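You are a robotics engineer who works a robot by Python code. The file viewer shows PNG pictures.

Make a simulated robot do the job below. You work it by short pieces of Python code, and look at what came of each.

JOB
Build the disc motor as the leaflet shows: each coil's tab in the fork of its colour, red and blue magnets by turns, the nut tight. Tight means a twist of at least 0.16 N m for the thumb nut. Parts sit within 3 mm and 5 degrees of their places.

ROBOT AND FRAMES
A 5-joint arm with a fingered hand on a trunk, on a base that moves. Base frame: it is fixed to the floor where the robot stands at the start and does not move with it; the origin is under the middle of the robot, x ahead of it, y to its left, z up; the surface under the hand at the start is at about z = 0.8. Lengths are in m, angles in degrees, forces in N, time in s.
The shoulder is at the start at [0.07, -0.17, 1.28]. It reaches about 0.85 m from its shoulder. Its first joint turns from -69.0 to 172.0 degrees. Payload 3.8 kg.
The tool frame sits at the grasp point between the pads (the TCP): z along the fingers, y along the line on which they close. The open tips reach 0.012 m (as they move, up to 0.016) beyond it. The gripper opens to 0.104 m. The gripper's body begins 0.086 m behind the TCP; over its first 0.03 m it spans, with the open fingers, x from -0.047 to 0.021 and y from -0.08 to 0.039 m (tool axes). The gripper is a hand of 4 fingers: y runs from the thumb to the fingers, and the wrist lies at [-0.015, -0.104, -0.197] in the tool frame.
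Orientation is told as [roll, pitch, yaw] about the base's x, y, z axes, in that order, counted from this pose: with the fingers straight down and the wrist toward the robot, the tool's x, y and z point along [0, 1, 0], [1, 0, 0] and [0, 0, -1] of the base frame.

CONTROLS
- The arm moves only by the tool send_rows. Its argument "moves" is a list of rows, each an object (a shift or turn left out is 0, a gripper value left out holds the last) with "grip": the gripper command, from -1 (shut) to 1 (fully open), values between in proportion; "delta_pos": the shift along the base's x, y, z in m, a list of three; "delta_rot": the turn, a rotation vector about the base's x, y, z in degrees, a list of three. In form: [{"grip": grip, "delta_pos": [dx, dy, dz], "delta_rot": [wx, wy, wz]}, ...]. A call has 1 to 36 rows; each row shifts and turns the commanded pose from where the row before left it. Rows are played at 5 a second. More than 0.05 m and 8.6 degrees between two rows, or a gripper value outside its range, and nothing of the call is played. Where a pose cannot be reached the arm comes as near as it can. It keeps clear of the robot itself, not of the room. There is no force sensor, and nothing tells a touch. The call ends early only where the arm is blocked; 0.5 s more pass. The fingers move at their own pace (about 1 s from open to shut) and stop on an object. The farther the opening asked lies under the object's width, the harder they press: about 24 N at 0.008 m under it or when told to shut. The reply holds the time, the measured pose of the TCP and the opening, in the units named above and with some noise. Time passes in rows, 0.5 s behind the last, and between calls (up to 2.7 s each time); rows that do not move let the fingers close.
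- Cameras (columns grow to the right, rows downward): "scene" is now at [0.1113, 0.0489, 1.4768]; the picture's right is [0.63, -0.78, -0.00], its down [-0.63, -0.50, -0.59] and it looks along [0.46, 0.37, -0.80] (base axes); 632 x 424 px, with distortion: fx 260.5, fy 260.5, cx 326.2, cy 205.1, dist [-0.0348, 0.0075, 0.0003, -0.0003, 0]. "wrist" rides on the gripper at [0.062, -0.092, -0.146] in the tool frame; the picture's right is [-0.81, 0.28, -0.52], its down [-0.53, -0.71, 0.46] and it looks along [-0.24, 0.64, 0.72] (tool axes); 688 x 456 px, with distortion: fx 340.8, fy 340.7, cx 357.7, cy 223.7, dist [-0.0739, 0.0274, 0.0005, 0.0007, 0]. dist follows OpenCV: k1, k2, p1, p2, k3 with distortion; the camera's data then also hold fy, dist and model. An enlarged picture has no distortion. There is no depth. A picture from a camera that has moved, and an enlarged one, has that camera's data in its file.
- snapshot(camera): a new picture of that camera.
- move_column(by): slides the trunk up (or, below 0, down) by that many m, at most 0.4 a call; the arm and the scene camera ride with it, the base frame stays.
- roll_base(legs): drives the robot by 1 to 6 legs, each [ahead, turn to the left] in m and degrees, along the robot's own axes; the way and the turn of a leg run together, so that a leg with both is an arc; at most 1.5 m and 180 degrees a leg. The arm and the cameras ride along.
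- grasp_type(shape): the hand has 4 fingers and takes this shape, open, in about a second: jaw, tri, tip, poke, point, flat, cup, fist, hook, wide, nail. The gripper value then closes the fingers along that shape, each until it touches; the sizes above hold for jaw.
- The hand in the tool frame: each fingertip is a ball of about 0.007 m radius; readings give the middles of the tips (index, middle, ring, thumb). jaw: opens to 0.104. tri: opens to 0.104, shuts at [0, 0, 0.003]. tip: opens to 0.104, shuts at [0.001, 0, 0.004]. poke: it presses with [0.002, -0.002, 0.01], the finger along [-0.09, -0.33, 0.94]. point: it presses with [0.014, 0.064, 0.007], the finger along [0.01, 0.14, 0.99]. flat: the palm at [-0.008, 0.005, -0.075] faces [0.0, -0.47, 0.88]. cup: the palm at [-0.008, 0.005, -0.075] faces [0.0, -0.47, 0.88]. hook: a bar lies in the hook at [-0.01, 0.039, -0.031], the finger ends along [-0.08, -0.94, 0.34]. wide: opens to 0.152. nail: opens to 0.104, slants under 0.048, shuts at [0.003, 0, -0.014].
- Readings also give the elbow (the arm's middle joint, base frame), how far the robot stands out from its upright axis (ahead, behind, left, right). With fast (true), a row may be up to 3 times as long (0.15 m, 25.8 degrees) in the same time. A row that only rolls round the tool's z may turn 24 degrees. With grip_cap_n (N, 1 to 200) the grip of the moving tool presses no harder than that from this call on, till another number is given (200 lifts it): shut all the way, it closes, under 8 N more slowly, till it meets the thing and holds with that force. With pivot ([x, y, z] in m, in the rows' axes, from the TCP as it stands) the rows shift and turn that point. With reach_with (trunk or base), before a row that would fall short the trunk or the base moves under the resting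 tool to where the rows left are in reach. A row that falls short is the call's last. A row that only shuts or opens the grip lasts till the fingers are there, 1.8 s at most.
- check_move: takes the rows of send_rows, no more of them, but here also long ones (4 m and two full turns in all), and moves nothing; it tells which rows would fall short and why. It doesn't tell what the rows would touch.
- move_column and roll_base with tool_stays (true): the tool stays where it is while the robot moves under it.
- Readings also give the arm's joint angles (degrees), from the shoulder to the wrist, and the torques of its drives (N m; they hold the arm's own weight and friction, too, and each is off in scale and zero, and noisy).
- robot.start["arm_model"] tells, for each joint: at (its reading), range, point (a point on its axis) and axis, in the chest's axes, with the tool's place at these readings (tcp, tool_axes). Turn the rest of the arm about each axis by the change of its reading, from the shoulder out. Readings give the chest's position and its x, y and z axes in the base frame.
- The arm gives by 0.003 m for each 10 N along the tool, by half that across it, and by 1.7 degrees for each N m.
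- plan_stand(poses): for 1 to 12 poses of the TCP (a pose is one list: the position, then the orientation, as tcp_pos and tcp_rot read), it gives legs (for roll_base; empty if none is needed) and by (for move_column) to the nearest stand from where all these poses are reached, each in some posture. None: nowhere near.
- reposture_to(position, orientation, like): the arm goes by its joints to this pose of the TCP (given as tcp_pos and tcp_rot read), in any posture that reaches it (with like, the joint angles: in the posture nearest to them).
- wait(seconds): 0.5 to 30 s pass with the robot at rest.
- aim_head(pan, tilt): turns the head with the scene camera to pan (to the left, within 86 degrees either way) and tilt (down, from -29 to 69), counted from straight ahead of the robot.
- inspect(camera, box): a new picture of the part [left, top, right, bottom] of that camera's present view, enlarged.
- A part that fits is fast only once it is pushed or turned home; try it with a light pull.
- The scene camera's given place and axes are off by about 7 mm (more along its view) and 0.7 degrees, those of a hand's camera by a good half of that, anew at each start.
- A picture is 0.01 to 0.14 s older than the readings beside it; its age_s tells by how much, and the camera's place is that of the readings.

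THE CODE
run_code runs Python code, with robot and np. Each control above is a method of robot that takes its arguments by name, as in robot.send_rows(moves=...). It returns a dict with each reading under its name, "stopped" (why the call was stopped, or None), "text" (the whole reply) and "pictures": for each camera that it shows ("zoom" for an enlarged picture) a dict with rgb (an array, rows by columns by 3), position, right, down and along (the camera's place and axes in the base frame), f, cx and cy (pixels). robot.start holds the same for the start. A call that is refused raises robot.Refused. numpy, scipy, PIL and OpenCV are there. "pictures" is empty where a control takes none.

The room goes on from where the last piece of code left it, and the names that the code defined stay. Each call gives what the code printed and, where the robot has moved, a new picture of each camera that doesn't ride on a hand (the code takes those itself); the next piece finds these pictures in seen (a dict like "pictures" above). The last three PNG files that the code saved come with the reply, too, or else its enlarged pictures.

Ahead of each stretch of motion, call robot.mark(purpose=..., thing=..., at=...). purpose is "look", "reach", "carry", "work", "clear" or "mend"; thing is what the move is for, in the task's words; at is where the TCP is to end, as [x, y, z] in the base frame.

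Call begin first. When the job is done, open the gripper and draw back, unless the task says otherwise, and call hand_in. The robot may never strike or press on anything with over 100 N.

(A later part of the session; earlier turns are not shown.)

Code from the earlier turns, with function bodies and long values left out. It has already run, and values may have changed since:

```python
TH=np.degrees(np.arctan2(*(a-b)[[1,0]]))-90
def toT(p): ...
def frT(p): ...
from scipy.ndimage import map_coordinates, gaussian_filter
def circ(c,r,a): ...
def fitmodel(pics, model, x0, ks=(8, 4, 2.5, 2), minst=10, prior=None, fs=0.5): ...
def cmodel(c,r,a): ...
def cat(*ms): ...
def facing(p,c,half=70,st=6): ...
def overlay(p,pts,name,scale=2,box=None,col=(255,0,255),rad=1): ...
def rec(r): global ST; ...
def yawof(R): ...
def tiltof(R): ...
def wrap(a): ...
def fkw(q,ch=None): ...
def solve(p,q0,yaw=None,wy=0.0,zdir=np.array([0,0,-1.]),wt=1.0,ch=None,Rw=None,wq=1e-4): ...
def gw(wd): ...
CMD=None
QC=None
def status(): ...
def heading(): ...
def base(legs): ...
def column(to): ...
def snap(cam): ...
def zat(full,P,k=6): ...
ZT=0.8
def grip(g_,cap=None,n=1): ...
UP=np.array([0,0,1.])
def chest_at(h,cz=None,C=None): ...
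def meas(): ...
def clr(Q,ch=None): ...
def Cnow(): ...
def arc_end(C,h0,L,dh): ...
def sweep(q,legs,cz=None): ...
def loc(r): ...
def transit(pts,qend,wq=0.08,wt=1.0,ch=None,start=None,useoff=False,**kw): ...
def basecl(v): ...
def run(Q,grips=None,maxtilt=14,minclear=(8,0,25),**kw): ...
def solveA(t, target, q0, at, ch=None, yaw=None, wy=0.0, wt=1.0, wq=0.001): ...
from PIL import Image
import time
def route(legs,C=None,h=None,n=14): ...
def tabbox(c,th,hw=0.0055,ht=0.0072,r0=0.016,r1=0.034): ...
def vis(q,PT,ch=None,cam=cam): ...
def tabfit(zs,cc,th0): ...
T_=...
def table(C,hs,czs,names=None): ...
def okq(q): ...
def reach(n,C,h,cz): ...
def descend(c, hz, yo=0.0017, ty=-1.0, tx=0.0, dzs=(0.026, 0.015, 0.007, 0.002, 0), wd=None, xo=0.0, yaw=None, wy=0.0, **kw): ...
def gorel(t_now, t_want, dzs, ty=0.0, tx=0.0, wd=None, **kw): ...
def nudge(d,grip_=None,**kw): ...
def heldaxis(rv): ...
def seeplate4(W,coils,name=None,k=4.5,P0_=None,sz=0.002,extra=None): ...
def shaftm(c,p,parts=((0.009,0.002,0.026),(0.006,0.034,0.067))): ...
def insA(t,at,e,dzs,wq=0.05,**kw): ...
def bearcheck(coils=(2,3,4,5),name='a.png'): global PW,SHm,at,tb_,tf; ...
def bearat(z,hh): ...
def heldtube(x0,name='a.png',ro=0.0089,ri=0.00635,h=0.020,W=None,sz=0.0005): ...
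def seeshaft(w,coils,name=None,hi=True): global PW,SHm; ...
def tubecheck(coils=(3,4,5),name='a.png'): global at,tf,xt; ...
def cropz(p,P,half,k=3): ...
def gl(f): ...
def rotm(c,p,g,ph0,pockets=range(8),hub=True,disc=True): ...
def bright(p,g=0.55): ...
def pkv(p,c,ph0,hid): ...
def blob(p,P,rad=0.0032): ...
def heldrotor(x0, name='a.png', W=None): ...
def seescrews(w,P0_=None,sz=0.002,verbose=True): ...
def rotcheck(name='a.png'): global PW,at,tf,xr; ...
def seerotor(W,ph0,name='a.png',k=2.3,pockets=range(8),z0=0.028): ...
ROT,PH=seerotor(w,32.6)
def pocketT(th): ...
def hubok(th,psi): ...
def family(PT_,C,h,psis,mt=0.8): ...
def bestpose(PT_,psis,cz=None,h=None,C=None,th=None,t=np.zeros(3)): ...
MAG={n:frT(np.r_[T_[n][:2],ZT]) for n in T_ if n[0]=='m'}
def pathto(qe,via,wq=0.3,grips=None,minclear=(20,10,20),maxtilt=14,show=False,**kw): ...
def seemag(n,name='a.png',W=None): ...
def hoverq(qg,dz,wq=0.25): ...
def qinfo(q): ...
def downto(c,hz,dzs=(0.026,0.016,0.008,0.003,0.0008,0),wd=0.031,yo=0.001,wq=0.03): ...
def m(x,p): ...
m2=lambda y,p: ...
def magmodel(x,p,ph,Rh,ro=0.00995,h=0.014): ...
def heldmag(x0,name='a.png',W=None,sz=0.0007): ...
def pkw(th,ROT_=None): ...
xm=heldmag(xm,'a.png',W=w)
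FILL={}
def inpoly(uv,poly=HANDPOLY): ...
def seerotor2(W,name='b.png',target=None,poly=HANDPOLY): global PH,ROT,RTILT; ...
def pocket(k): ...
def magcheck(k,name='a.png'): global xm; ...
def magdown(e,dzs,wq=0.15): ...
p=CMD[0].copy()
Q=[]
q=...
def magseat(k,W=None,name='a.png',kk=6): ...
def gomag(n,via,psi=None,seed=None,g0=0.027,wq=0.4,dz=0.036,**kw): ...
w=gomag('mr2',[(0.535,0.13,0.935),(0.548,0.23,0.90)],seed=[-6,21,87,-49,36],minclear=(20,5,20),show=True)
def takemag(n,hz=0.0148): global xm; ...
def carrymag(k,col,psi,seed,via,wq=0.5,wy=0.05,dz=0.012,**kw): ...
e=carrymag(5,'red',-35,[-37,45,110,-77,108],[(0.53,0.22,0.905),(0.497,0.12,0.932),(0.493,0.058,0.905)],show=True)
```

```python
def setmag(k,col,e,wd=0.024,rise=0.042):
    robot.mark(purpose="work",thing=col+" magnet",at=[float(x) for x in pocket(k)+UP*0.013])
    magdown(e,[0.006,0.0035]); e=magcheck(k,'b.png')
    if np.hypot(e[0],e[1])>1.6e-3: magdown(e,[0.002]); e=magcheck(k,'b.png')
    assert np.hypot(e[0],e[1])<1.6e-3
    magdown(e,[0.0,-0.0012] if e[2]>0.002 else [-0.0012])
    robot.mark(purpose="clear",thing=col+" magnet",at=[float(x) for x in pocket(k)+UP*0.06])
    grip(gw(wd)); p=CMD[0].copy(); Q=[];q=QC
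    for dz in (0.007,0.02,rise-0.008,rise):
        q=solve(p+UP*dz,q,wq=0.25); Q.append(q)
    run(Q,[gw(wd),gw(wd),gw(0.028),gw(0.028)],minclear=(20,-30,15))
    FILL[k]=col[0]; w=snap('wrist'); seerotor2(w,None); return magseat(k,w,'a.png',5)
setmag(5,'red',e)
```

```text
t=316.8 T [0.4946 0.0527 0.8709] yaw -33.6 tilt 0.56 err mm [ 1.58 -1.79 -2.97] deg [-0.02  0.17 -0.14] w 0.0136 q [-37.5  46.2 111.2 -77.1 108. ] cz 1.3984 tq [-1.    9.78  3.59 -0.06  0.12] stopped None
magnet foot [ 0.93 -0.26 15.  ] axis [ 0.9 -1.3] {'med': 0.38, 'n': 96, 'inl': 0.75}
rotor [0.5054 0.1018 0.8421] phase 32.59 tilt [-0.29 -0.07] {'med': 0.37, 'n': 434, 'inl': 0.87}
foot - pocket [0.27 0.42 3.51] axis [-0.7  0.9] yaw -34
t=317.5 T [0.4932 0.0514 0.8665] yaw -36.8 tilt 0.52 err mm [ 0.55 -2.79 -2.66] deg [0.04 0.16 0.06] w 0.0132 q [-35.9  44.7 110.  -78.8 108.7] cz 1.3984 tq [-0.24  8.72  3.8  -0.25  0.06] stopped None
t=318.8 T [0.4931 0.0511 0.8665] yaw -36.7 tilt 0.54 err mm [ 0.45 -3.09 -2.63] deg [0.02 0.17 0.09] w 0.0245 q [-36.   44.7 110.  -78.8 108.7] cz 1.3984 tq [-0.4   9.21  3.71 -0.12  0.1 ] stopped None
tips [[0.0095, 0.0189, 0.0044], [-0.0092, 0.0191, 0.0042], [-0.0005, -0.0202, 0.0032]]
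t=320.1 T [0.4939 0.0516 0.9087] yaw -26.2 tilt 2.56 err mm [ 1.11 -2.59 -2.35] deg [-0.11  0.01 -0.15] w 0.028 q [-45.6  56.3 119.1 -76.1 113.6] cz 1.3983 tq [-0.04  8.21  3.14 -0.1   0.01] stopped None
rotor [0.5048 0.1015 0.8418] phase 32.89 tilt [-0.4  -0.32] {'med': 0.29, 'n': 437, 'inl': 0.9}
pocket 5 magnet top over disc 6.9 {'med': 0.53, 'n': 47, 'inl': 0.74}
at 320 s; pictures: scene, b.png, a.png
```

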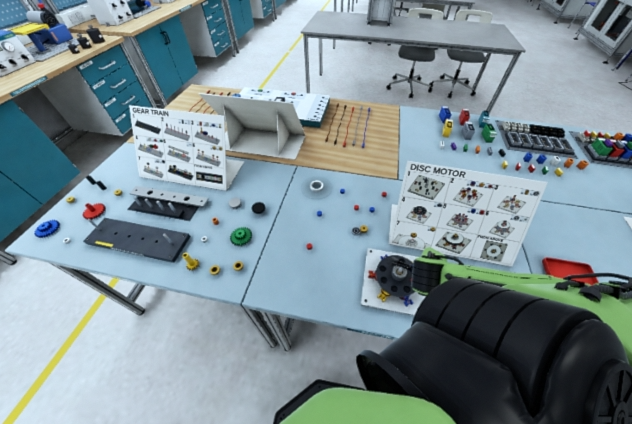

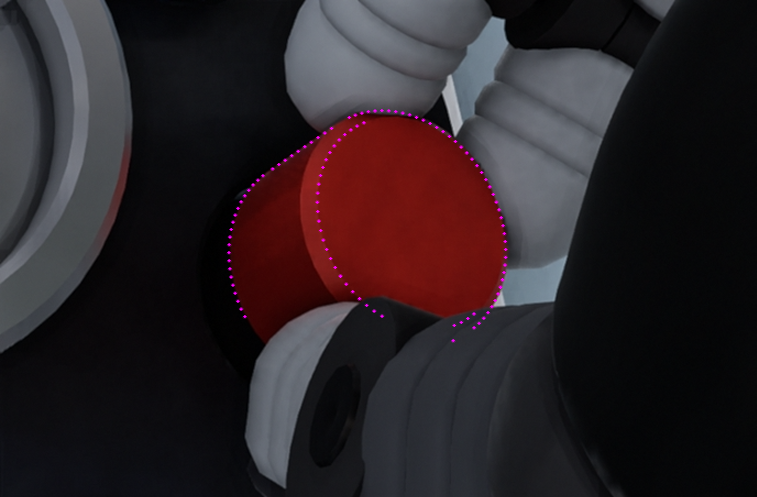

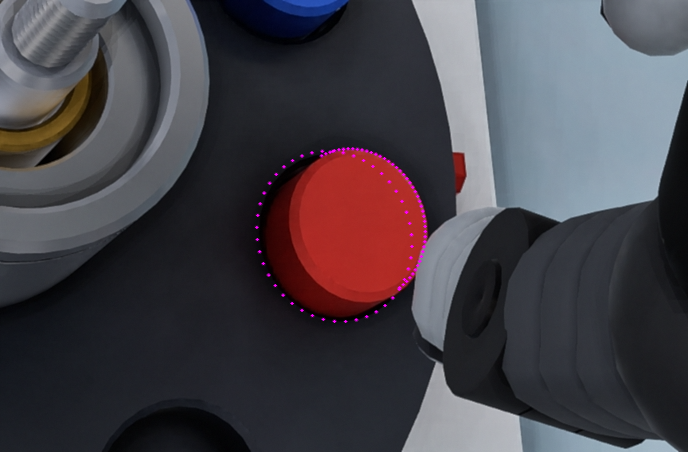

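```python
C=Cnow();h=heading(); t0=time.time()
T_['shaft']=(0.5045,0.1022,0.885)
for L in (0.06,0.10):
    C2=arc_end(C,h,L,0); print('ahead',L,C2.round(3),basecl([*C2,h]).min().round(3))
    for k in (0,1,2,3,4,7):
        th=wrap(PH+45*k); f=family(pocketT(th),C2,h,range(50,-121,-15),mt=1.0)
        print(k,'%4.0f'%th,' '.join('%d:%.3f%s'%(p_,x[1]/100,'*' if hubok(th,p_) else '') for p_,x in f.items()))
    table(C2,[h],[1.2,1.24,1.28,1.32,1.36,1.40],['mb1','mb2','mb3','mr1','mr3','mr4','cover','bearB'])
print(time.time()-t0)
```

```text
ahead 0.06 [0.041 0.246] 0.066
0   33 50:1.385 35:1.397 20:1.424 -10:1.370* -25:1.378* -40:1.382* -55:1.391* -70:1.415* -85:1.460*
1   78 50:1.383 35:1.401* 20:1.475* -10:1.329* -25:1.335* -40:1.335* -55:1.341 -70:1.367 -85:1.413 -100:1.475
2  123 50:1.404* 35:1.449* -10:1.278 -25:1.301 -40:1.307 -55:1.321 -85:1.412 -100:1.475
3  168 50:1.435* 35:1.475 -25:1.290 -40:1.315 -55:1.338 -70:1.373* -85:1.433*
4 -147 50:1.451 -40:1.347* -55:1.383* -70:1.426* -85:1.475*
7  -12 50:1.401* 35:1.420* 20:1.454 -10:1.358 -25:1.403 -40:1.418 -55:1.435* -70:1.463*
mb1        3 |   6 |   8 |  11 |  13 |  15 |
mb2       -9 |  -6 |  -3 |   . |   . |   . |
mb3      -50 | -45 | -38 | -31 | -23 | -16 |
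mr1       19 |  21 |  23 |  25 |  27 |  29 |
mr3      -29 | -25 | -21 | -16 | -11 |  -6 |
mr4      -39 | -34 | -27 |   . |   . |   . |
cover      . |   . |   . |   . |   . |   . |
bearB    -39 | -31 | -22 | -14 |  -7 |  -1 |
ahead 0.1 [0.068 0.275] 0.027
0   33 50:1.413 35:1.442 -25:1.365* -40:1.385* -55:1.406* -70:1.437* -85:1.475*
1   78 50:1.415 35:1.456* -25:1.324* -40:1.340* -55:1.357 -70:1.388 -85:1.443
2  123 50:1.436* -25:1.290 -40:1.307 -55:1.328 -70:1.363 -85:1.424
3  168 50:1.462* -40:1.303 -55:1.339 -70:1.383* -85:1.449*
4 -147 50:1.473 -40:1.337* -55:1.377* -70:1.431*
7  -12 50:1.426* 35:1.457* -25:1.377 -40:1.415 -55:1.444* -70:1.475*
mb1       -1 |   2 |   5 |   8 |  11 |  13 |
mb2      -17 | -14 | -11 |  -7 |   . |   . |
mb3      -72 | -64 |   . | -43 | -32 | -23 |
mr1       17 |  20 |  23 |  25 |  27 |  29 |
mr3      -41 | -36 | -29 | -23 | -16 | -10 |
mr4      -53 | -49 | -42 | -33 |   . |   . |
cover      4 |   6 |   8 |   . |   . |   . |
bearB      . | -45 | -32 | -19 |  -9 |  -2 |
14.474273920059204
at 320 s; pictures: none, as the robot has not moved
```

```python
w=gomag('mr1',[(0.497,0.10,0.935),(0.53,0.25,0.92)],seed=[10,11,72,-47,19],g0=0.028,minclear=(20,5,20))
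takemag('mr1')
e=carrymag(7,'red',-62,[-13,36,96,-95,111],[(0.572,0.30,0.895),(0.567,0.16,0.912)],wy=0.3,show=True)
```

```text
grasp [ 10.2  11.5  72.4 -47.3  19. ] [0.571 0.403 0.815] yaw 29 tilt 0.0 [243. 194.  31.]
rows 14 clear [137.  25.  67.] max tilt 2.4
t=323.7 T [0.5729 0.401  0.8499] yaw 27.6 tilt 0.24 err mm [ 1.99 -2.11 -1.3 ] deg [-0.19  0.14 -0.36] w 0.0338 q [  9.1  12.6  80.9 -55.2  20.7] cz 1.3984 tq [8.99 4.66 6.23 0.68 0.12] stopped None
mr1 [0.5735 0.4033 0.8001] r 9.95 h 11.97 {'med': 0.06, 'n': 68, 'inl': 1.0}
[ 10.6  11.4  72.1 -47.4  18.8] [0.572 0.406 0.816] yaw 29 tilt 0.0
t=325.3 T [0.5725 0.4007 0.8143] yaw 28.8 tilt 0.40 err mm [ 0.59 -5.03 -1.83] deg [-0.27  0.3  -0.41] w 0.0267 q [ 10.3  11.6  72.2 -47.6  19.2] cz 1.3984 tq [9.59 4.4  5.89 0.74 0.1 ] stopped None
t=326.4 T [0.5728 0.4005 0.8143] yaw 28.8 tilt 0.41 err mm [ 0.87 -5.21 -1.83] deg [-0.28  0.29 -0.43] w 0.0112 q [ 10.3  11.7  72.2 -47.6  19.2] cz 1.3984 tq [9.67 4.18 5.59 0.74 0.09] stopped None
tips [[0.0084, 0.0112, 0.0048], [-0.0082, 0.011, 0.0044], [-0.0001, -0.0169, 0.0032]]
magnet foot [-0.01 -1.18 16.19] axis [-1.   0.8] {'med': 0.35, 'n': 87, 'inl': 0.77}
seat [-12.4  36.5  96.2 -97.  111.6] [0.554 0.09  0.87 ] yaw -61 tilt 1.5 hub at -131
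[ 10.  12.  74. -49.  20.] [0.572 0.406 0.822] 29 0.3 [247. 197.  38.]
[ 10.  12.  77. -51.  21.] [0.572 0.405 0.834] 27 0.9 [247. 200.  50.]
[  8.  13.  82. -55.  25.] [0.572 0.392 0.85 ] 24 1.5 [238. 199.  66.]
[  5.  16.  88. -60.  31.] [0.572 0.368 0.863] 20 2.1 [219. 194.  80.]
[  2.  19.  93. -64.  38.] [0.572 0.339 0.877] 14 2.6 [191. 191.  94.]
[ -1.  23.  98. -69.  46.] [0.572 0.309 0.889] 7 3.0 [161. 173. 106.]
[ -3.  26. 101. -74.  55.] [0.571 0.278 0.897] 0 3.2 [132. 151. 115.]
[ -6.  29. 103. -78.  64.] [0.57  0.246 0.902] -8 3.4 [107. 128. 120.]
[ -8.  32. 105. -83.  73.] [0.569 0.214 0.905] -18 3.1 [ 92. 107. 124.]
[-10.  35. 105. -89.  83.] [0.568 0.183 0.908] -28 2.3 [ 85.  88. 126.]
[-11.  37. 105. -93.  93.] [0.564 0.151 0.905] -38 1.1 [ 80.  63. 122.]
[-13.  37. 103. -95. 100.] [0.56  0.125 0.896] -47 0.4 [ 80.  43. 112.]
[-13.  38. 101. -96. 105.] [0.557 0.107 0.888] -52 1.1 [ 81.  31. 103.]
[-14.  38. 100. -96. 108.] [0.555 0.095 0.883] -56 1.8 [81. 22. 98.]
[-14.  38.  99. -97. 110.] [0.554 0.09  0.88 ] -57 2.1 [81. 18. 95.]
rows 15 clear [80. 18. 38.] max tilt 3.4
t=331.1 T [0.555  0.0874 0.8788] yaw -57.3 tilt 2.23 err mm [ 1.01 -2.85 -1.56] deg [-0.15 -0.06 -0.09] w 0.0095 q [-14.4  38.   98.7 -96.  109.6] cz 1.3984 tq [ 3.22 10.84  3.97 -0.02  0.05] stopped None
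magnet foot [ 0.08 -1.38 15.72] axis [-2.6 -1.8] {'med': 0.26, 'n': 78, 'inl': 0.72}
rotor [0.5042 0.1017 0.8424] phase 32.74 tilt [-0.25  0.21] {'med': 0.39, 'n': 302, 'inl': 0.86}
foot - pocket [ 1.55 -2.93 10.78] axis [-1.9 -1.7] yaw -57
at 331 s; pictures: scene, b.png, a.png
```

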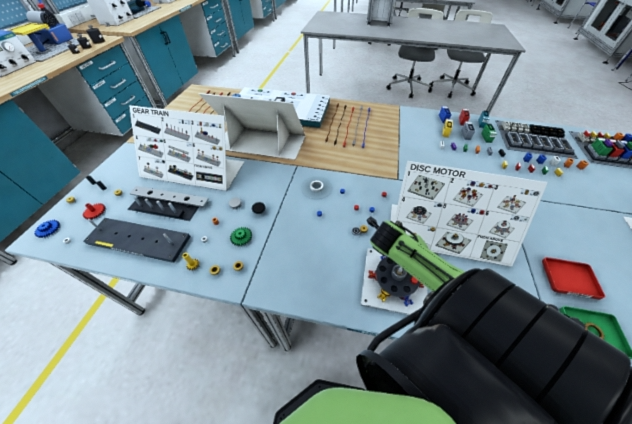

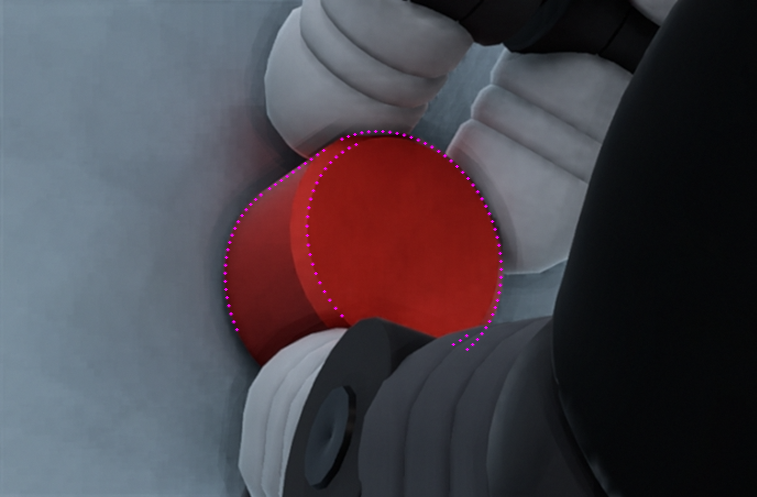

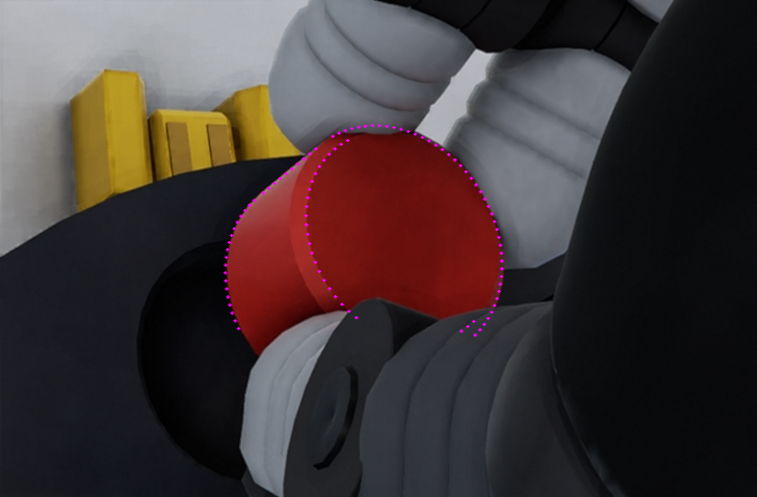

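```python
HOLD={'yaw':None}
def magdown(e,dzs,wq=0.15):
    a=np.r_[xm[3:5]*15,1]; seat=CMD[0]+CMD[1]@xm[:3]-e; Q=[];q=QC
    for dz in dzs:
        q=solveA(xm[:3],seat+UP*dz,q,a,wq=wq,yaw=None if HOLD['yaw'] is None else HOLD['yaw']+TH,wy=0.25); Q.append(q)
    run(Q,minclear=(20,-30,15))
HOLD['yaw']=-59
setmag(7,'red',e)
```

```text
t=332.4 T [0.5529 0.0907 0.8712] yaw -58.7 tilt 1.68 err mm [ 0.61 -2.16 -1.85] deg [-0.38  0.24  0.07] w 0.0095 q [-14.1  37.1  97.8 -95.4 111.1] cz 1.3984 tq [ 3.13 10.41  4.2  -0.18  0.13] stopped None
magnet foot [ 0.27 -1.47 15.46] axis [-2.2 -1.5] {'med': 0.41, 'n': 84, 'inl': 0.8}
rotor [0.5041 0.1023 0.8418] phase 32.82 tilt [-0.2   0.08] {'med': 0.37, 'n': 296, 'inl': 0.84}
foot - pocket [-0.3   0.07  4.01] axis [-1.2 -0.6] yaw -59
t=333.2 T [0.5541 0.0897 0.8654] yaw -59.2 tilt 1.36 err mm [ 1.55 -3.06 -2.49] deg [-0.36  0.17 -0.27] w 0.0095 q [-13.7  36.7  96.5 -94.6 111.2] cz 1.3984 tq [ 3.79 10.49  3.77 -0.06  0.06] stopped None
t=334.6 T [0.5544 0.0896 0.8656] yaw -59.2 tilt 1.38 err mm [ 1.81 -3.17 -2.36] deg [-0.37  0.15 -0.26] w 0.0225 q [-13.7  36.7  96.5 -94.5 111.2] cz 1.3984 tq [ 3.45 10.11  4.2  -0.16  0.05] stopped None
tips [[0.009, 0.0192, 0.0038], [-0.0094, 0.0189, 0.0042], [0.0002, -0.0199, 0.0022]]
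t=335.8 T [0.5544 0.0902 0.9085] yaw -53.3 tilt 4.10 err mm [ 1.8  -2.49 -1.37] deg [-0.28  0.19 -0.13] w 0.0254 q [-16.4  40.7 105.4 -99.7 107.9] cz 1.3984 tq [ 3.01 10.94  4.11 -0.19  0.09] stopped None
rotor [0.5062 0.1019 0.8427] phase 32.24 tilt [-0.29  0.04] {'med': 0.29, 'n': 222, 'inl': 0.91}
pocket 7 magnet top over disc 8.0 {'med': 1.15, 'n': 47, 'inl': 0.49}
at 336 s; pictures: scene, b.png, a.png
```

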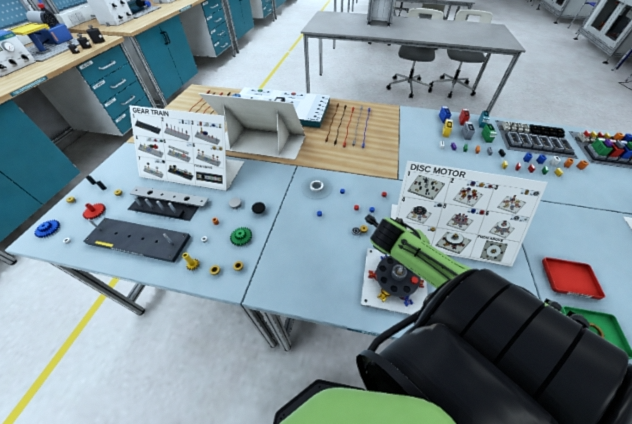

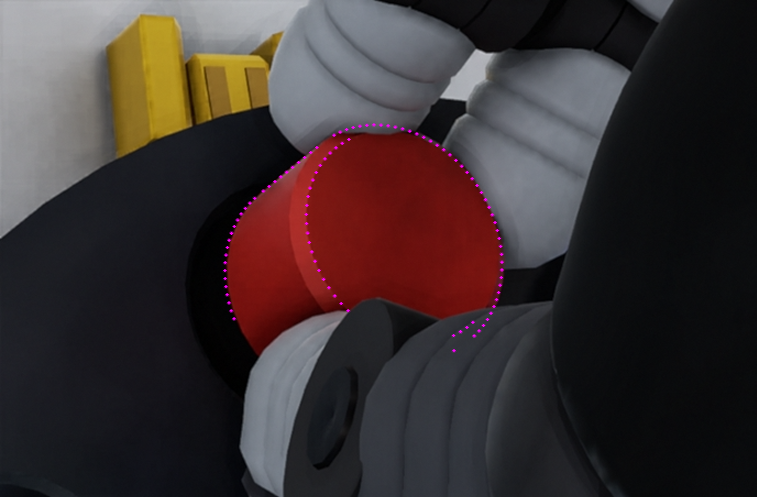

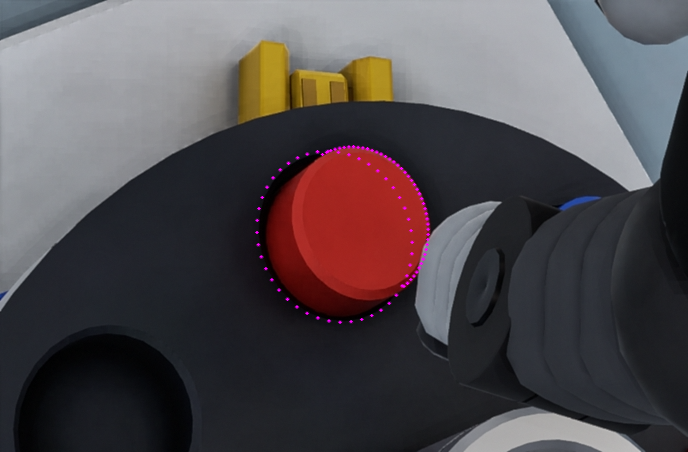

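```python
def gomagc(n,via,cz,seed,g0=0.028,wq=0.4,dz=0.036,**kw):
    col='blue' if n[1]=='b' else 'red'
    robot.mark(purpose="reach",thing=col+" magnet",at=[float(x) for x in MAG[n]+UP*0.014])
    ch=chest_at(heading(),cz); qg=solve(MAG[n]+UP*0.014,seed,ch=ch); p,R=fkw(qg,ch); print('grasp',qg.round(1),'yaw %.0f tilt %.1f'%(yawof(R)-TH,tiltof(R)),clr([qg],ch))
    qpre=solve(p+UP*dz,qg,ch=ch,wq=0.03); print('pre',clr([qpre],ch),clr([qpre]))
    assert tiltof(R)<1 and clr([qg],ch)[0]>12 and clr([qpre],ch)[0]>12
    pathto(qpre,via,wq=wq,grips=(g0,0.034),**kw); column(cz)
    return seemag(n)
w=gomagc('mb1',[(0.60,0.19,0.925),(0.68,0.33,0.905)],1.358,[35,17,35,-40,22],minclear=(20,5,20))
```

```text
grasp [ 37.9  17.6  33.4 -38.   23.3] yaw 17 tilt 0.0 [208. 208.  30.]
pre [215. 204.  66.] [221. 237. 106.]
rows 14 clear [ 68.  24. 106.] max tilt 3.6
t=339.5 T [0.7228 0.3998 0.8876] yaw 14.5 tilt 0.07 err mm [ 0.89 -2.27 -2.77] deg [-0.05  0.02 -0.18] w 0.031 q [ 34.   18.7  47.3 -48.7  26.1] cz 1.3984 tq [13.9   6.45  5.68  0.62  0.07] stopped None
cz [-0.0848, 0.1855, 1.3569] None t 340.6
mb1 [0.7221 0.4007 0.8001] r 9.98 h 11.98 {'med': 0.1, 'n': 68, 'inl': 1.0}
at 341 s; pictures: scene, a.png
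```

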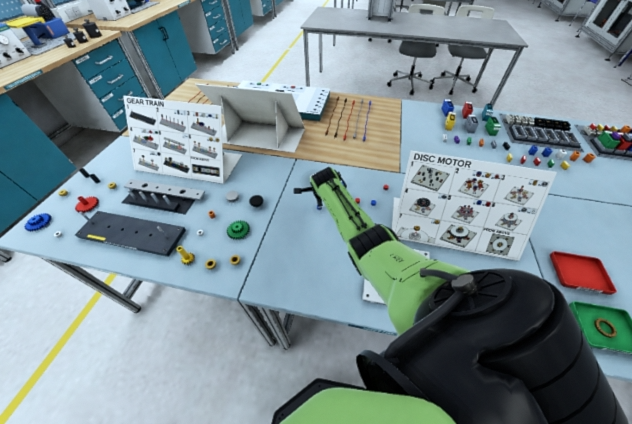

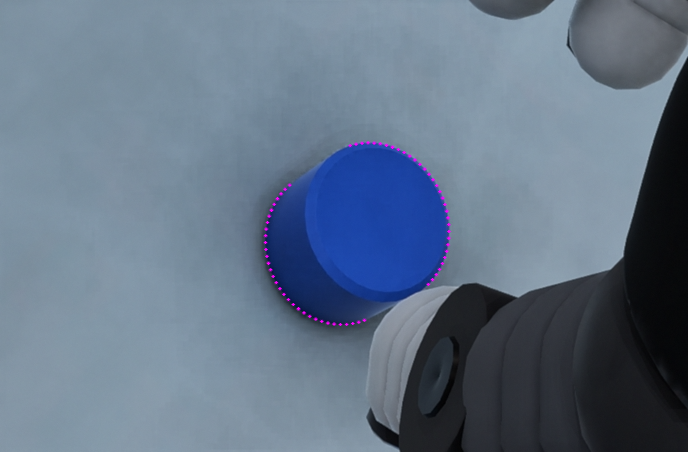

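```python
def takemag(n,hz=0.0142):
    global xm
    downto(MAG[n],hz,wd=0.029,yo=0.0005)
    zz=(meas()[0][2]+ST['tcp_pos'][2])/2-ZT; print('tcp over table %.1f'%(zz*1e3))
    if zz>0.0143: nudge([0,0,0.0133-zz])
    grip(-1,cap=5); xm=heldmag([0.0003,-0.001,meas()[0][2]-ZT+0.0008,0,0],'b.png')
takemag('mb1'); HOLD['yaw']=20
e=carrymag(2,'blue',20,[-44,53,119,-50,74],[(0.66,0.335,0.885),(0.53,0.205,0.903)],wy=0.2,show=True)
```

```text
[ 38.2  17.7  33.  -37.9  23.4] [0.724 0.403 0.814] yaw 16 tilt 0.0
t=341.9 T [0.7237 0.4009 0.8152] yaw 16.4 tilt 0.37 err mm [-0.71 -2.25  1.46] deg [-0.26  0.23  0.02] w 0.0301 q [ 38.2  17.7  33.2 -38.5  23.3] cz 1.3569 tq [14.3   5.15  5.53  0.55  0.13] stopped None
tcp over table 15.0
t=342.4 T [0.7233 0.4005 0.8125] yaw 16.4 tilt 0.33 err mm [-1.11 -2.63  0.47] deg [-0.2   0.24 -0.1 ] w 0.0305 q [ 38.7  17.7  31.9 -37.6  23.2] cz 1.3569 tq [14.77  5.27  5.68  0.59  0.07] stopped None
t=343.9 T [0.723  0.4009 0.8116] yaw 16.3 tilt 0.34 err mm [-1.41 -2.23 -0.44] deg [-0.16  0.29 -0.16] w 0.0132 q [ 38.5  17.7  32.2 -37.7  23.2] cz 1.3569 tq [14.62  5.52  5.48  0.68  0.12] stopped None
tips [[0.009, 0.0138, 0.0042], [-0.0078, 0.0122, 0.0039], [0.0006, -0.015, 0.0027]]
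magnet foot [-0.08 -0.07 13.04] axis [-0.8 -1. ] {'med': 0.29, 'n': 103, 'inl': 0.83}
seat [-45.5  56.8 120.1 -48.9  77.1] [0.48  0.144 0.868] yaw 20 tilt 0.0 hub at -78
[ 38.  18.  35. -39.  24.] [0.724 0.403 0.818] 16 0.2 [209. 209.  34.]
[ 36.  18.  41. -44.  25.] [0.724 0.402 0.83 ] 15 0.3 [211. 206.  47.]
[ 31.  19.  52. -51.  28.] [0.715 0.393 0.846] 14 0.1 [209. 193.  62.]
[ 24.  21.  65. -57.  31.] [0.698 0.375 0.86 ] 12 1.2 [195. 175.  75.]
[ 17.  23.  77. -61.  36.] [0.678 0.354 0.873] 11 3.1 [177. 163.  87.]
[ 10.  25.  88. -63.  40.] [0.656 0.332 0.883] 10 5.1 [162. 157.  95.]
[  3.  28.  96. -64.  44.] [0.634 0.309 0.889] 10 6.8 [148. 156. 100.]
[ -5.  31. 103. -63.  49.] [0.611 0.286 0.892] 11 8.3 [132. 152. 102.]
[-12.  35. 109. -61.  54.] [0.588 0.263 0.895] 12 9.5 [123. 126. 104.]
[-20.  40. 114. -58.  59.] [0.565 0.24  0.898] 15 10.1 [121. 101. 107.]
[-28.  47. 118. -54.  65.] [0.543 0.217 0.9  ] 18 9.4 [124.  81. 109.]
[-36.  53. 120. -51.  70.] [0.521 0.193 0.897] 21 7.0 [127.  63. 108.]
[-41.  57. 121. -51.  75.] [0.503 0.173 0.89 ] 21 4.1 [129.  51. 103.]
[-44.  58. 122. -51.  78.] [0.491 0.158 0.883] 20 1.9 [131.  42.  98.]
[-46.  59. 122. -51.  80.] [0.483 0.148 0.879] 20 0.4 [134.  31.  95.]
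[-47.  60. 122. -51.  81.] [0.48  0.144 0.878] 19 0.2 [135.  25.  94.]
rows 16 clear [121.  25.  34.] max tilt 10.1
t=347.6 T [0.4787 0.1421 0.8758] yaw 19.6 tilt 0.26 err mm [-0.97 -2.18 -1.76] deg [0.03 0.09 0.37] w 0.0132 q [-46.8  59.7 121.9 -50.4  80.4] cz 1.3569 tq [-0.1   8.92  3.39  0.3   0.1 ] stopped None
magnet foot [ 0.32 -0.28 12.5 ] axis [ 0.  -0.7] {'med': 0.32, 'n': 101, 'inl': 0.82}
rotor [0.5046 0.1016 0.8417] phase 32.27 tilt [-0.08 -0.23] {'med': 0.32, 'n': 209, 'inl': 0.94}
foot - pocket [ 0.44 -1.63 11.73] axis [-0.8 -0.4] yaw 20
at 348 s; pictures: scene, b.png, a.png
```

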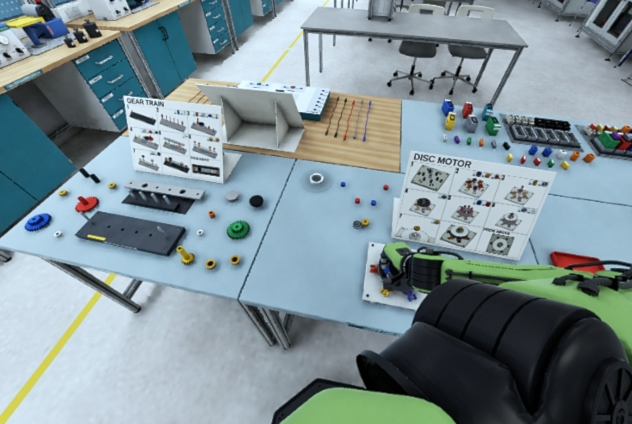

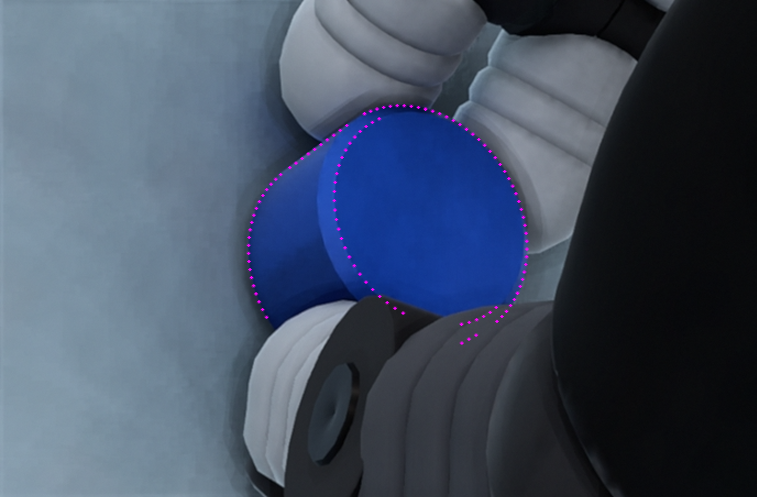

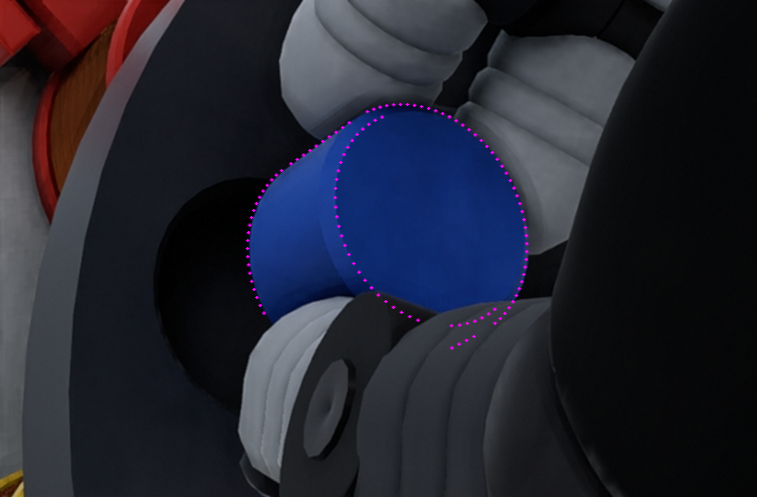

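```python
setmag(2,'blue',e)
```

```text
t=348.3 T [0.4797 0.1441 0.8687] yaw 20.2 tilt 0.31 err mm [ 0.66 -1.63 -0.64] deg [-0.36  0.04  0.08] w 0.0127 q [-45.5  56.8 120.5 -49.4  76.8] cz 1.3569 tq [0.62 8.23 3.61 0.31 0.06] stopped None
magnet foot [ 0.21 -0.34 12.36] axis [ 0.8 -1.2] {'med': 0.39, 'n': 101, 'inl': 0.81}
rotor [0.5066 0.1029 0.8422] phase 32.42 tilt [-0.35 -0.4 ] {'med': 0.26, 'n': 176, 'inl': 0.94}
foot - pocket [-0.36 -1.02  4.59] axis [-1.3  0.1] yaw 20
t=349.2 T [0.4774 0.1445 0.8648] yaw 20.6 tilt 0.47 err mm [-1.93 -2.55  1.02] deg [-0.12  0.15  0.26] w 0.0128 q [-44.2  54.6 119.7 -49.1  73.9] cz 1.357 tq [-0.85  8.61  3.32  0.19  0.11] stopped None
t=350.7 T [0.4775 0.1445 0.8645] yaw 20.6 tilt 0.43 err mm [-1.9  -2.58  0.78] deg [-0.09  0.16  0.27] w 0.0261 q [-44.2  54.6 119.6 -49.1  73.9] cz 1.3569 tq [-0.17  7.7   3.41  0.18  0.05] stopped None
tips [[0.0091, 0.0184, 0.0033], [-0.0078, 0.0183, 0.0034], [-0.0001, -0.0203, 0.0025]]
t=351.9 T [0.4772 0.1444 0.9029] yaw 13.9 tilt 0.60 err mm [-2.34 -2.62 -2.79] deg [-0.07  0.14  0.07] w 0.0272 q [-48.   64.7 127.7 -59.3  89.7] cz 1.3569 tq [0.33 8.67 3.7  0.03 0.05] stopped None
rotor [0.5043 0.1013 0.8425] phase 31.89 tilt [-0.06 -0.29] {'med': 0.25, 'n': 186, 'inl': 0.95}
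pocket 2 magnet top over disc 8.5 {'med': 0.21, 'n': 36, 'inl': 0.94}
at 352 s; pictures: scene, b.png, a.png
```

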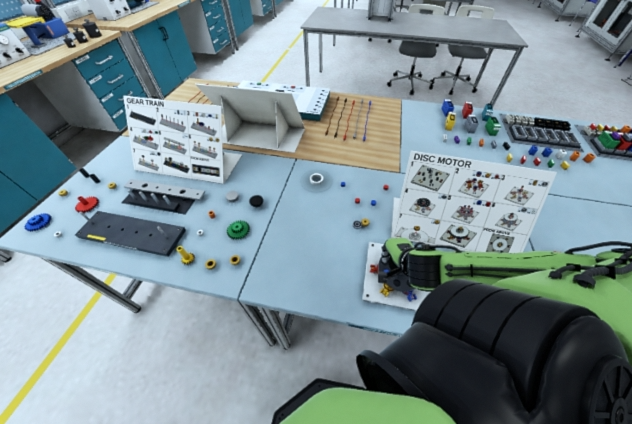

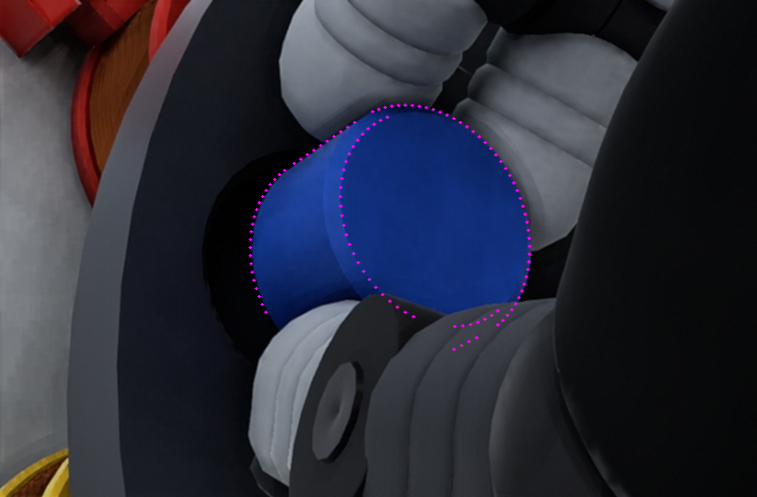

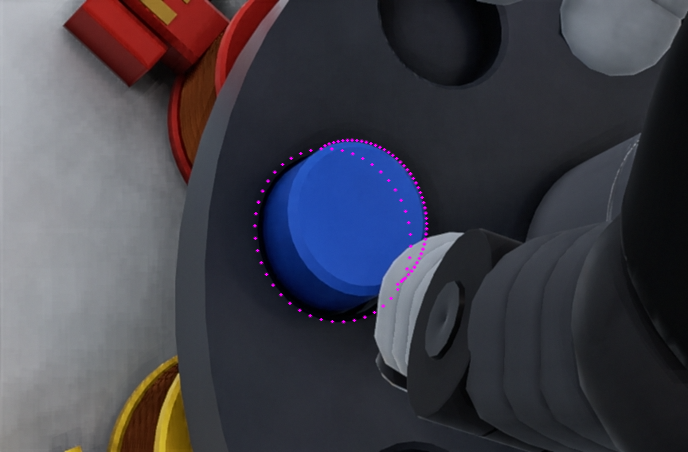

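```python
lg=[[0.095,0]]; print(sweep(QC,lg),basecl(route(lg)).min(0).round(3))
robot.mark(purpose="reach",thing="blue magnet",at=[float(x) for x in MAG['mb3']+UP*0.014])
base(lg); print(status())
qg=solve(MAG['mb3']+UP*0.014,[10,35,60,-55,65]); print(qinfo(qg),clr([qg]))
qpre=hoverq(qg,0.036,0.03); print(qinfo(qpre),clr([qpre]))
Q=transit([frT(np.array([0.68,0.235,0.89]))],qpre,wq=0.4)
for q in Q: print(qinfo(q),clr([q]))
```

```text
[117.  30. 122.] [0.205 0.24  0.404 0.206 0.293 0.272 0.03 ]
base [0.0656 0.274  1.356 ] h 46.62 [-0.0561, 0.2753, 71.3] None t 353.4
t=353.4 T [0.5449 0.2149 0.9036] yaw 14.1 tilt 0.74 err mm [ 2.17 -1.69  1.2 ] deg [-0.07  0.01  0.01] w 0.0272 q [-48.2  64.9 127.8 -59.3  89.9] cz 1.356 tq [0.43 8.24 3.58 0.09 0.1 ] stopped None
None
[ 12.3  36.5  59.7 -63.6  74.8] [0.785 0.203 0.814] yaw -33 tilt 0.0 [ 53. 139.  31.]
[ 13.7  37.8  65.  -75.6  81.4] [0.785 0.203 0.85 ] yaw -43 tilt 0.0 [ 42. 155.  67.]
[-47.3  64.2 127.1 -59.4  90.3] [0.548 0.217 0.902] yaw 13 tilt 0.6 [114.  92. 118.]
[-44.4  62.1 125.1 -59.6  89.1] [0.564 0.219 0.9  ] yaw 11 tilt 2.1 [104.  96. 115.]
[-38.6  57.7 121.5 -61.6  86.9] [0.591 0.223 0.898] yaw 6 tilt 4.5 [ 88. 103. 111.]
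[-30.2  51.6 117.  -66.9  84.3] [0.622 0.227 0.895] yaw -2 tilt 6.2 [ 70. 120. 107.]
[-20.9  46.4 111.3 -73.3  82.4] [0.653 0.231 0.892] yaw -11 tilt 6.4 [ 57. 144. 104.]
[-12.2  42.7 103.6 -78.1  81.6] [0.684 0.231 0.886] yaw -20 tilt 5.4 [ 46. 155.  99.]
[ -4.5  40.5  94.3 -80.5  81.7] [0.713 0.225 0.877] yaw -28 tilt 3.9 [ 42. 148.  91.]
[  2.7  39.   83.7 -80.6  82.1] [0.741 0.216 0.867] yaw -35 tilt 2.4 [ 40. 146.  82.]
[  8.8  38.2  73.6 -78.8  82. ] [0.766 0.209 0.857] yaw -40 tilt 1.1 [ 38. 149.  73.]
[ 12.5  37.9  67.2 -76.6  81.6] [0.78  0.204 0.852] yaw -42 tilt 0.3 [ 41. 153.  68.]
[ 13.7  37.8  65.  -75.6  81.4] [0.785 0.203 0.85 ] yaw -43 tilt 0.0 [ 42. 155.  67.]
at 353 s; pictures: scene
```

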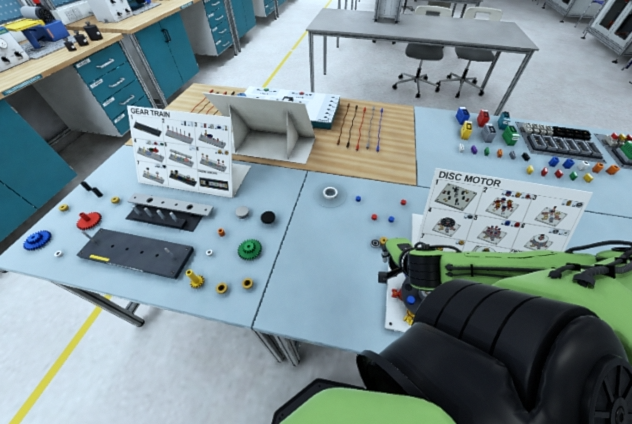

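```python
run(Q,[gw(0.027+0.007*min(1,i/5)) for i in range(len(Q))],minclear=(25,20,20))
w=seemag('mb3'); Image.fromarray(w['rgb']).save('w.png')
takemag('mb3')
qs=solveA(xm[:3],pocket(4)+UP*0.002,[-40,40,122,-95,120],[0,0,1],yaw=-50+TH,wy=0.1); print(qinfo(qs),clr([qs]),'hub at',wrap(PH+45*4+180-(yawof(fkw(qs)[1])-TH)))
```

```text
t=356.7 T [0.7851 0.2014 0.8524] yaw -43.2 tilt 0.34 err mm [0.09 0.09 0.26] deg [-0.05  0.39 -0.21] w 0.0322 q [ 13.9  37.7  65.1 -76.2  81.2] cz 1.3576 tq [ 8.43 11.95  4.91  0.1   0.14] stopped None
mb3 [0.7858 0.2022 0.8001] r 9.99 h 11.83 {'med': 0.14, 'n': 68, 'inl': 0.96}
[ 12.5  36.3  58.9 -62.5  73.9] [0.786 0.202 0.814] yaw -33 tilt 0.0
t=358.1 T [0.7857 0.2005 0.8142] yaw -32.8 tilt 0.08 err mm [-0.45 -1.41  0.24] deg [-0.03 -0.06 -0.16] w 0.0284 q [ 12.2  36.4  59.3 -62.7  74.1] cz 1.3576 tq [ 9.07 11.47  4.3   0.3   0.06] stopped None
tcp over table 13.8
t=359.2 T [0.7857 0.2004 0.8145] yaw -32.8 tilt 0.09 err mm [-0.38 -1.49  0.57] deg [-0.04 -0.08 -0.19] w 0.0113 q [ 12.2  36.4  59.4 -62.8  74.2] cz 1.3576 tq [ 8.13 11.51  4.62  0.3   0.11] stopped None
tips [[0.0088, 0.0133, 0.0044], [-0.0084, 0.0108, 0.0044], [-0.0003, -0.0153, 0.0033]]
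magnet foot [ 1.44  0.17 15.22] axis [-0.9 -0.2] {'med': 0.38, 'n': 103, 'inl': 0.75}
[-57.   52.  128.  -87.7 134.8] [0.461 0.074 0.87 ] yaw -48 tilt 0.1 [154.  33.  86.] hub at 79.46908550226465
at 359 s; pictures: scene, a.png, w.png, b.png
```

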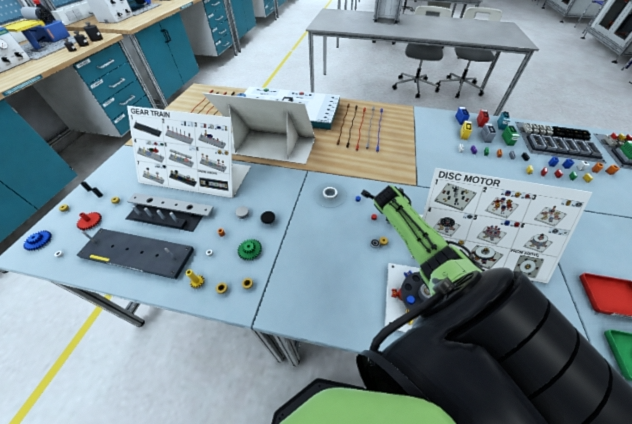

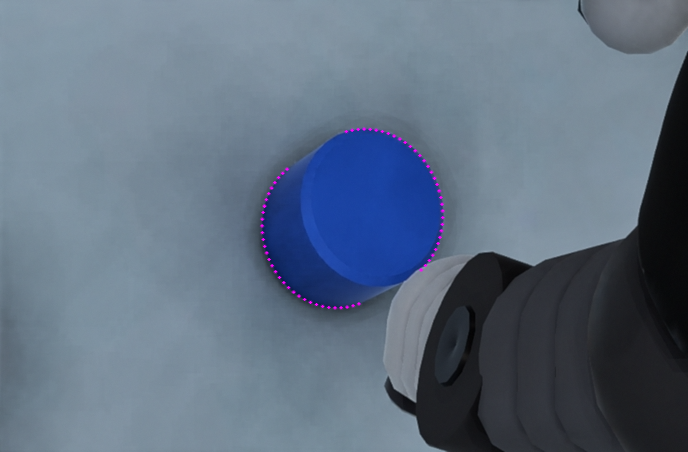

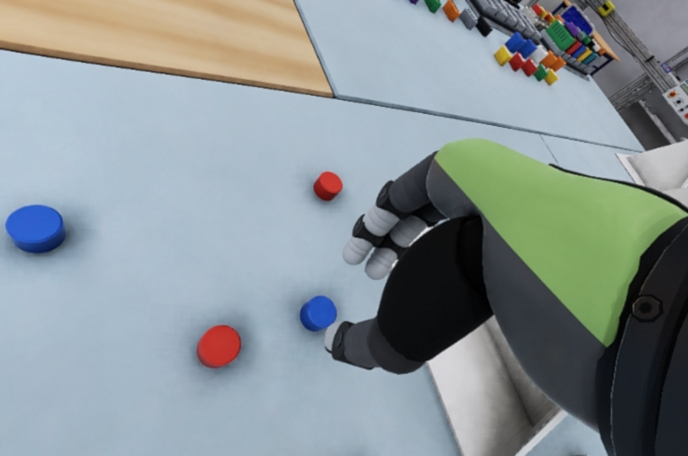

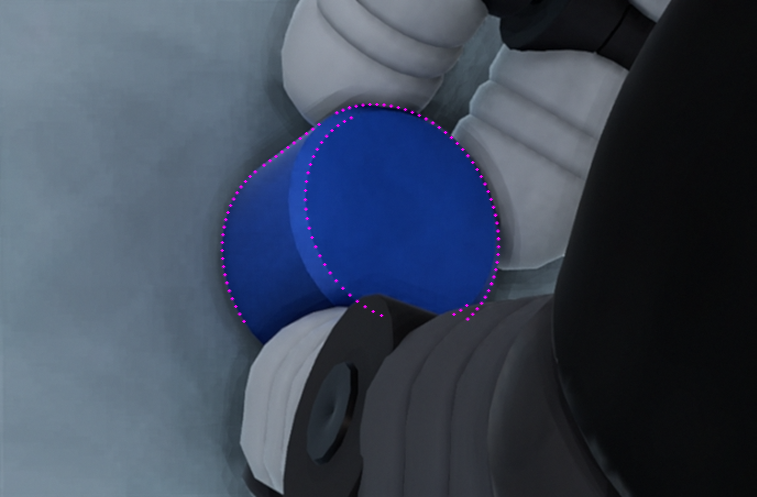

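```python
HOLD['yaw']=-48
e=carrymag(4,'blue',-48,qs,[(0.68,0.215,0.89),(0.53,0.18,0.922),(0.465,0.105,0.91)],wy=0.2,show=True,minclear=(25,8,15))
```

```text
seat [-57.   52.  128.  -87.7 134.7] [0.461 0.074 0.87 ] yaw -48 tilt 0.1 hub at 79
[ 12.  37.  61. -64.  75.] [0.786 0.202 0.82 ] -33 0.3 [ 51. 141.  36.]
[ 11.  38.  64. -67.  76.] [0.785 0.202 0.833] -34 1.1 [ 47. 144.  48.]
[  7.  38.  72. -72.  79.] [0.771 0.204 0.848] -35 2.0 [ 37. 144.  63.]
[  2.  39.  82. -77.  82.] [0.746 0.207 0.861] -34 2.9 [ 31. 144.  75.]
[ -4.  41.  92. -81.  85.] [0.716 0.211 0.874] -33 3.9 [ 28. 147.  88.]
[-11.  42. 102. -84.  88.] [0.685 0.212 0.886] -31 4.9 [ 22. 155.  99.]
[-17.  45. 110. -85.  92.] [0.654 0.209 0.895] -28 5.5 [ 33. 141. 108.]
[-25.  48. 117. -85.  97.] [0.622 0.202 0.902] -26 5.7 [ 54. 120. 115.]
[-31.  50. 123. -86. 101.] [0.591 0.194 0.909] -24 5.2 [ 77. 102. 122.]
[-38.  53. 129. -87. 106.] [0.559 0.186 0.916] -23 4.2 [101.  87. 129.]
[-43.  55. 133. -89. 112.] [0.53  0.172 0.919] -25 2.9 [122.  58. 134.]
[-49.  56. 135. -91. 119.] [0.505 0.151 0.917] -29 1.6 [137.  24. 133.]
[-54.  57. 136. -92. 126.] [0.483 0.126 0.913] -35 1.0 [153.  -2. 128.]
[-57.  57. 135. -92. 131.] [0.468 0.104 0.904] -39 0.9 [162.  -1. 120.]
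[-59.  56. 133. -90. 135.] [0.463 0.088 0.893] -42 0.7 [162.  17. 108.]
[-59.  56. 131. -88. 136.] [0.461 0.078 0.884] -44 0.4 [159.  28.  99.]
[-59.  55. 130. -88. 137.] [0.461 0.074 0.88 ] -45 0.3 [158.  32.  95.]
rows 17 clear [22. -2. 36.] max tilt 5.7
[0.7861 0.2019 0.8197] yaw -33.0 tilt 0.3 [ 12.   36.7  60.6 -63.9  74.6]
[0.7848 0.2021 0.8327] yaw -33.9 tilt 1.1 [ 10.8  37.5  64.4 -67.   76. ]
[0.7713 0.2037 0.8481] yaw -34.7 tilt 2.0 [  7.4  38.5  72.1 -72.3  78.6]
[0.7464 0.2068 0.8612] yaw -34.4 tilt 2.9 [  2.   39.5  81.8 -77.5  81.9]
[0.7162 0.2105 0.8743] yaw -32.8 tilt 3.9 [ -4.2  40.7  92.2 -81.5  85.2]
[0.6854 0.2119 0.8861] yaw -30.5 tilt 4.9 [-10.6  42.4 101.6 -83.9  88.5]
[0.6538 0.2085 0.8954] yaw -28.1 tilt 5.5 [-17.5  44.7 109.8 -85.   92.2]
[0.6222 0.2015 0.9023] yaw -25.8 tilt 5.7 [-24.6  47.5 116.9 -85.5  96.6]
[0.5907 0.1942 0.909 ] yaw -24.1 tilt 5.2 [-31.4  50.4 123.2 -86.  101.3]
[0.5592 0.1864 0.9156] yaw -23.5 tilt 4.2 [-37.6  53.1 128.9 -87.1 106.2]
[0.5295 0.1725 0.9189] yaw -25.2 tilt 2.9 [-43.4  55.2 133.1 -89.  112.1]
[0.5047 0.1508 0.9173] yaw -29.4 tilt 1.6 [-48.7  56.5 135.3 -91.  118.9]
[0.4834 0.1259 0.9129] yaw -34.6 tilt 1.0 [-53.5  57.2 136.1 -92.4 125.9]
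[0.4685 0.1035 0.9044] yaw -39.3 tilt 0.9 [-57.1  57.1 135.2 -92.  131.4]
[0.4626 0.0875 0.8927] yaw -42.5 tilt 0.7 [-58.9  56.4 132.9 -90.  134.5]
[0.4612 0.0781 0.8835] yaw -44.4 tilt 0.4 [-59.4  55.7 130.9 -88.2 136. ]
[0.4606 0.0741 0.8796] yaw -45.3 tilt 0.3 [-59.5  55.2 130.  -87.6 136.5]
Traceback (most recent call last):
  File "code209", line 2, in <module>
    e=carrymag(4,'blue',-48,qs,[(0.68,0.215,0.89),(0.53,0.18,0.922),(0.465,0.105,0.91)],wy=0.2,show=True,minclear=(25,8,15))
  File "code199", line 9, in carrymag
    p0=toT(CMD[0]); pathto(qe,[p0+[0,0,0.03]]+list(via),wq=wq,minclear=kw.pop('minclear',(20,0,15)),acc=0.008,**kw)
                    ~~~~~~^^^^^^^^^^^^^^^^^^^^^^^^^^^^^^^^^^^^^^^^^^^^^^^^^^^^^^^^^^^^^^^^^^^^^^^^^^^^^^^^^^^^^^^^^
  File "code189", line 10, in pathto
    run(Q,g,minclear=minclear,maxtilt=maxtilt); return Q
    ~~~^^^^^^^^^^^^^^^^^^^^^^^^^^^^^^^^^^^^^^^
  File "code94", line 11, in run
    desc(Q); raise RuntimeError('guard: tilt %.1f clear %s jump %.1f'%(tl,c,jump))
             ^^^^^^^^^^^^^^^^^^^^^^^^^^^^^^^^^^^^^^^^^^^^^^^^^^^^^^^^^^^^^^^^^^^^^
RuntimeError: guard: tilt 5.7 clear [22. -2. 36.] jump 10.3
at 359 s; pictures: none, as the robot has not moved
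```

```python
e=carrymag(4,'blue',-48,qs,[(0.68,0.235,0.89),(0.52,0.19,0.935),(0.452,0.105,0.922)],wy=0.2,show=False,minclear=(25,10,15))
```

```text
seat [-57.   52.  128.  -87.7 134.7] [0.461 0.074 0.87 ] yaw -48 tilt 0.1 hub at 79
rows 18 clear [37. 11. 36.] max tilt 5.4
t=363.3 T [0.4605 0.0751 0.879 ] yaw -45.2 tilt 0.33 err mm [ 0.03  1.11 -0.52] deg [-0.05  0.15  0.07] w 0.0114 q [-59.3  55.  130.2 -88.  136.1] cz 1.3576 tq [-2.39  5.57  3.33 -0.54  0.09] stopped None
magnet foot [ 1.86 -0.69 14.01] axis [-0.  -1.3] {'med': 0.32, 'n': 101, 'inl': 0.86}
rotor [0.5057 0.1026 0.8416] phase 32.03 tilt [-0.34 -0.21] {'med': 0.3, 'n': 365, 'inl': 0.91}
foot - pocket [-1.87  0.7  13.44] axis [-0.9  0.6] yaw -45
at 363 s; pictures: scene, a.png
```

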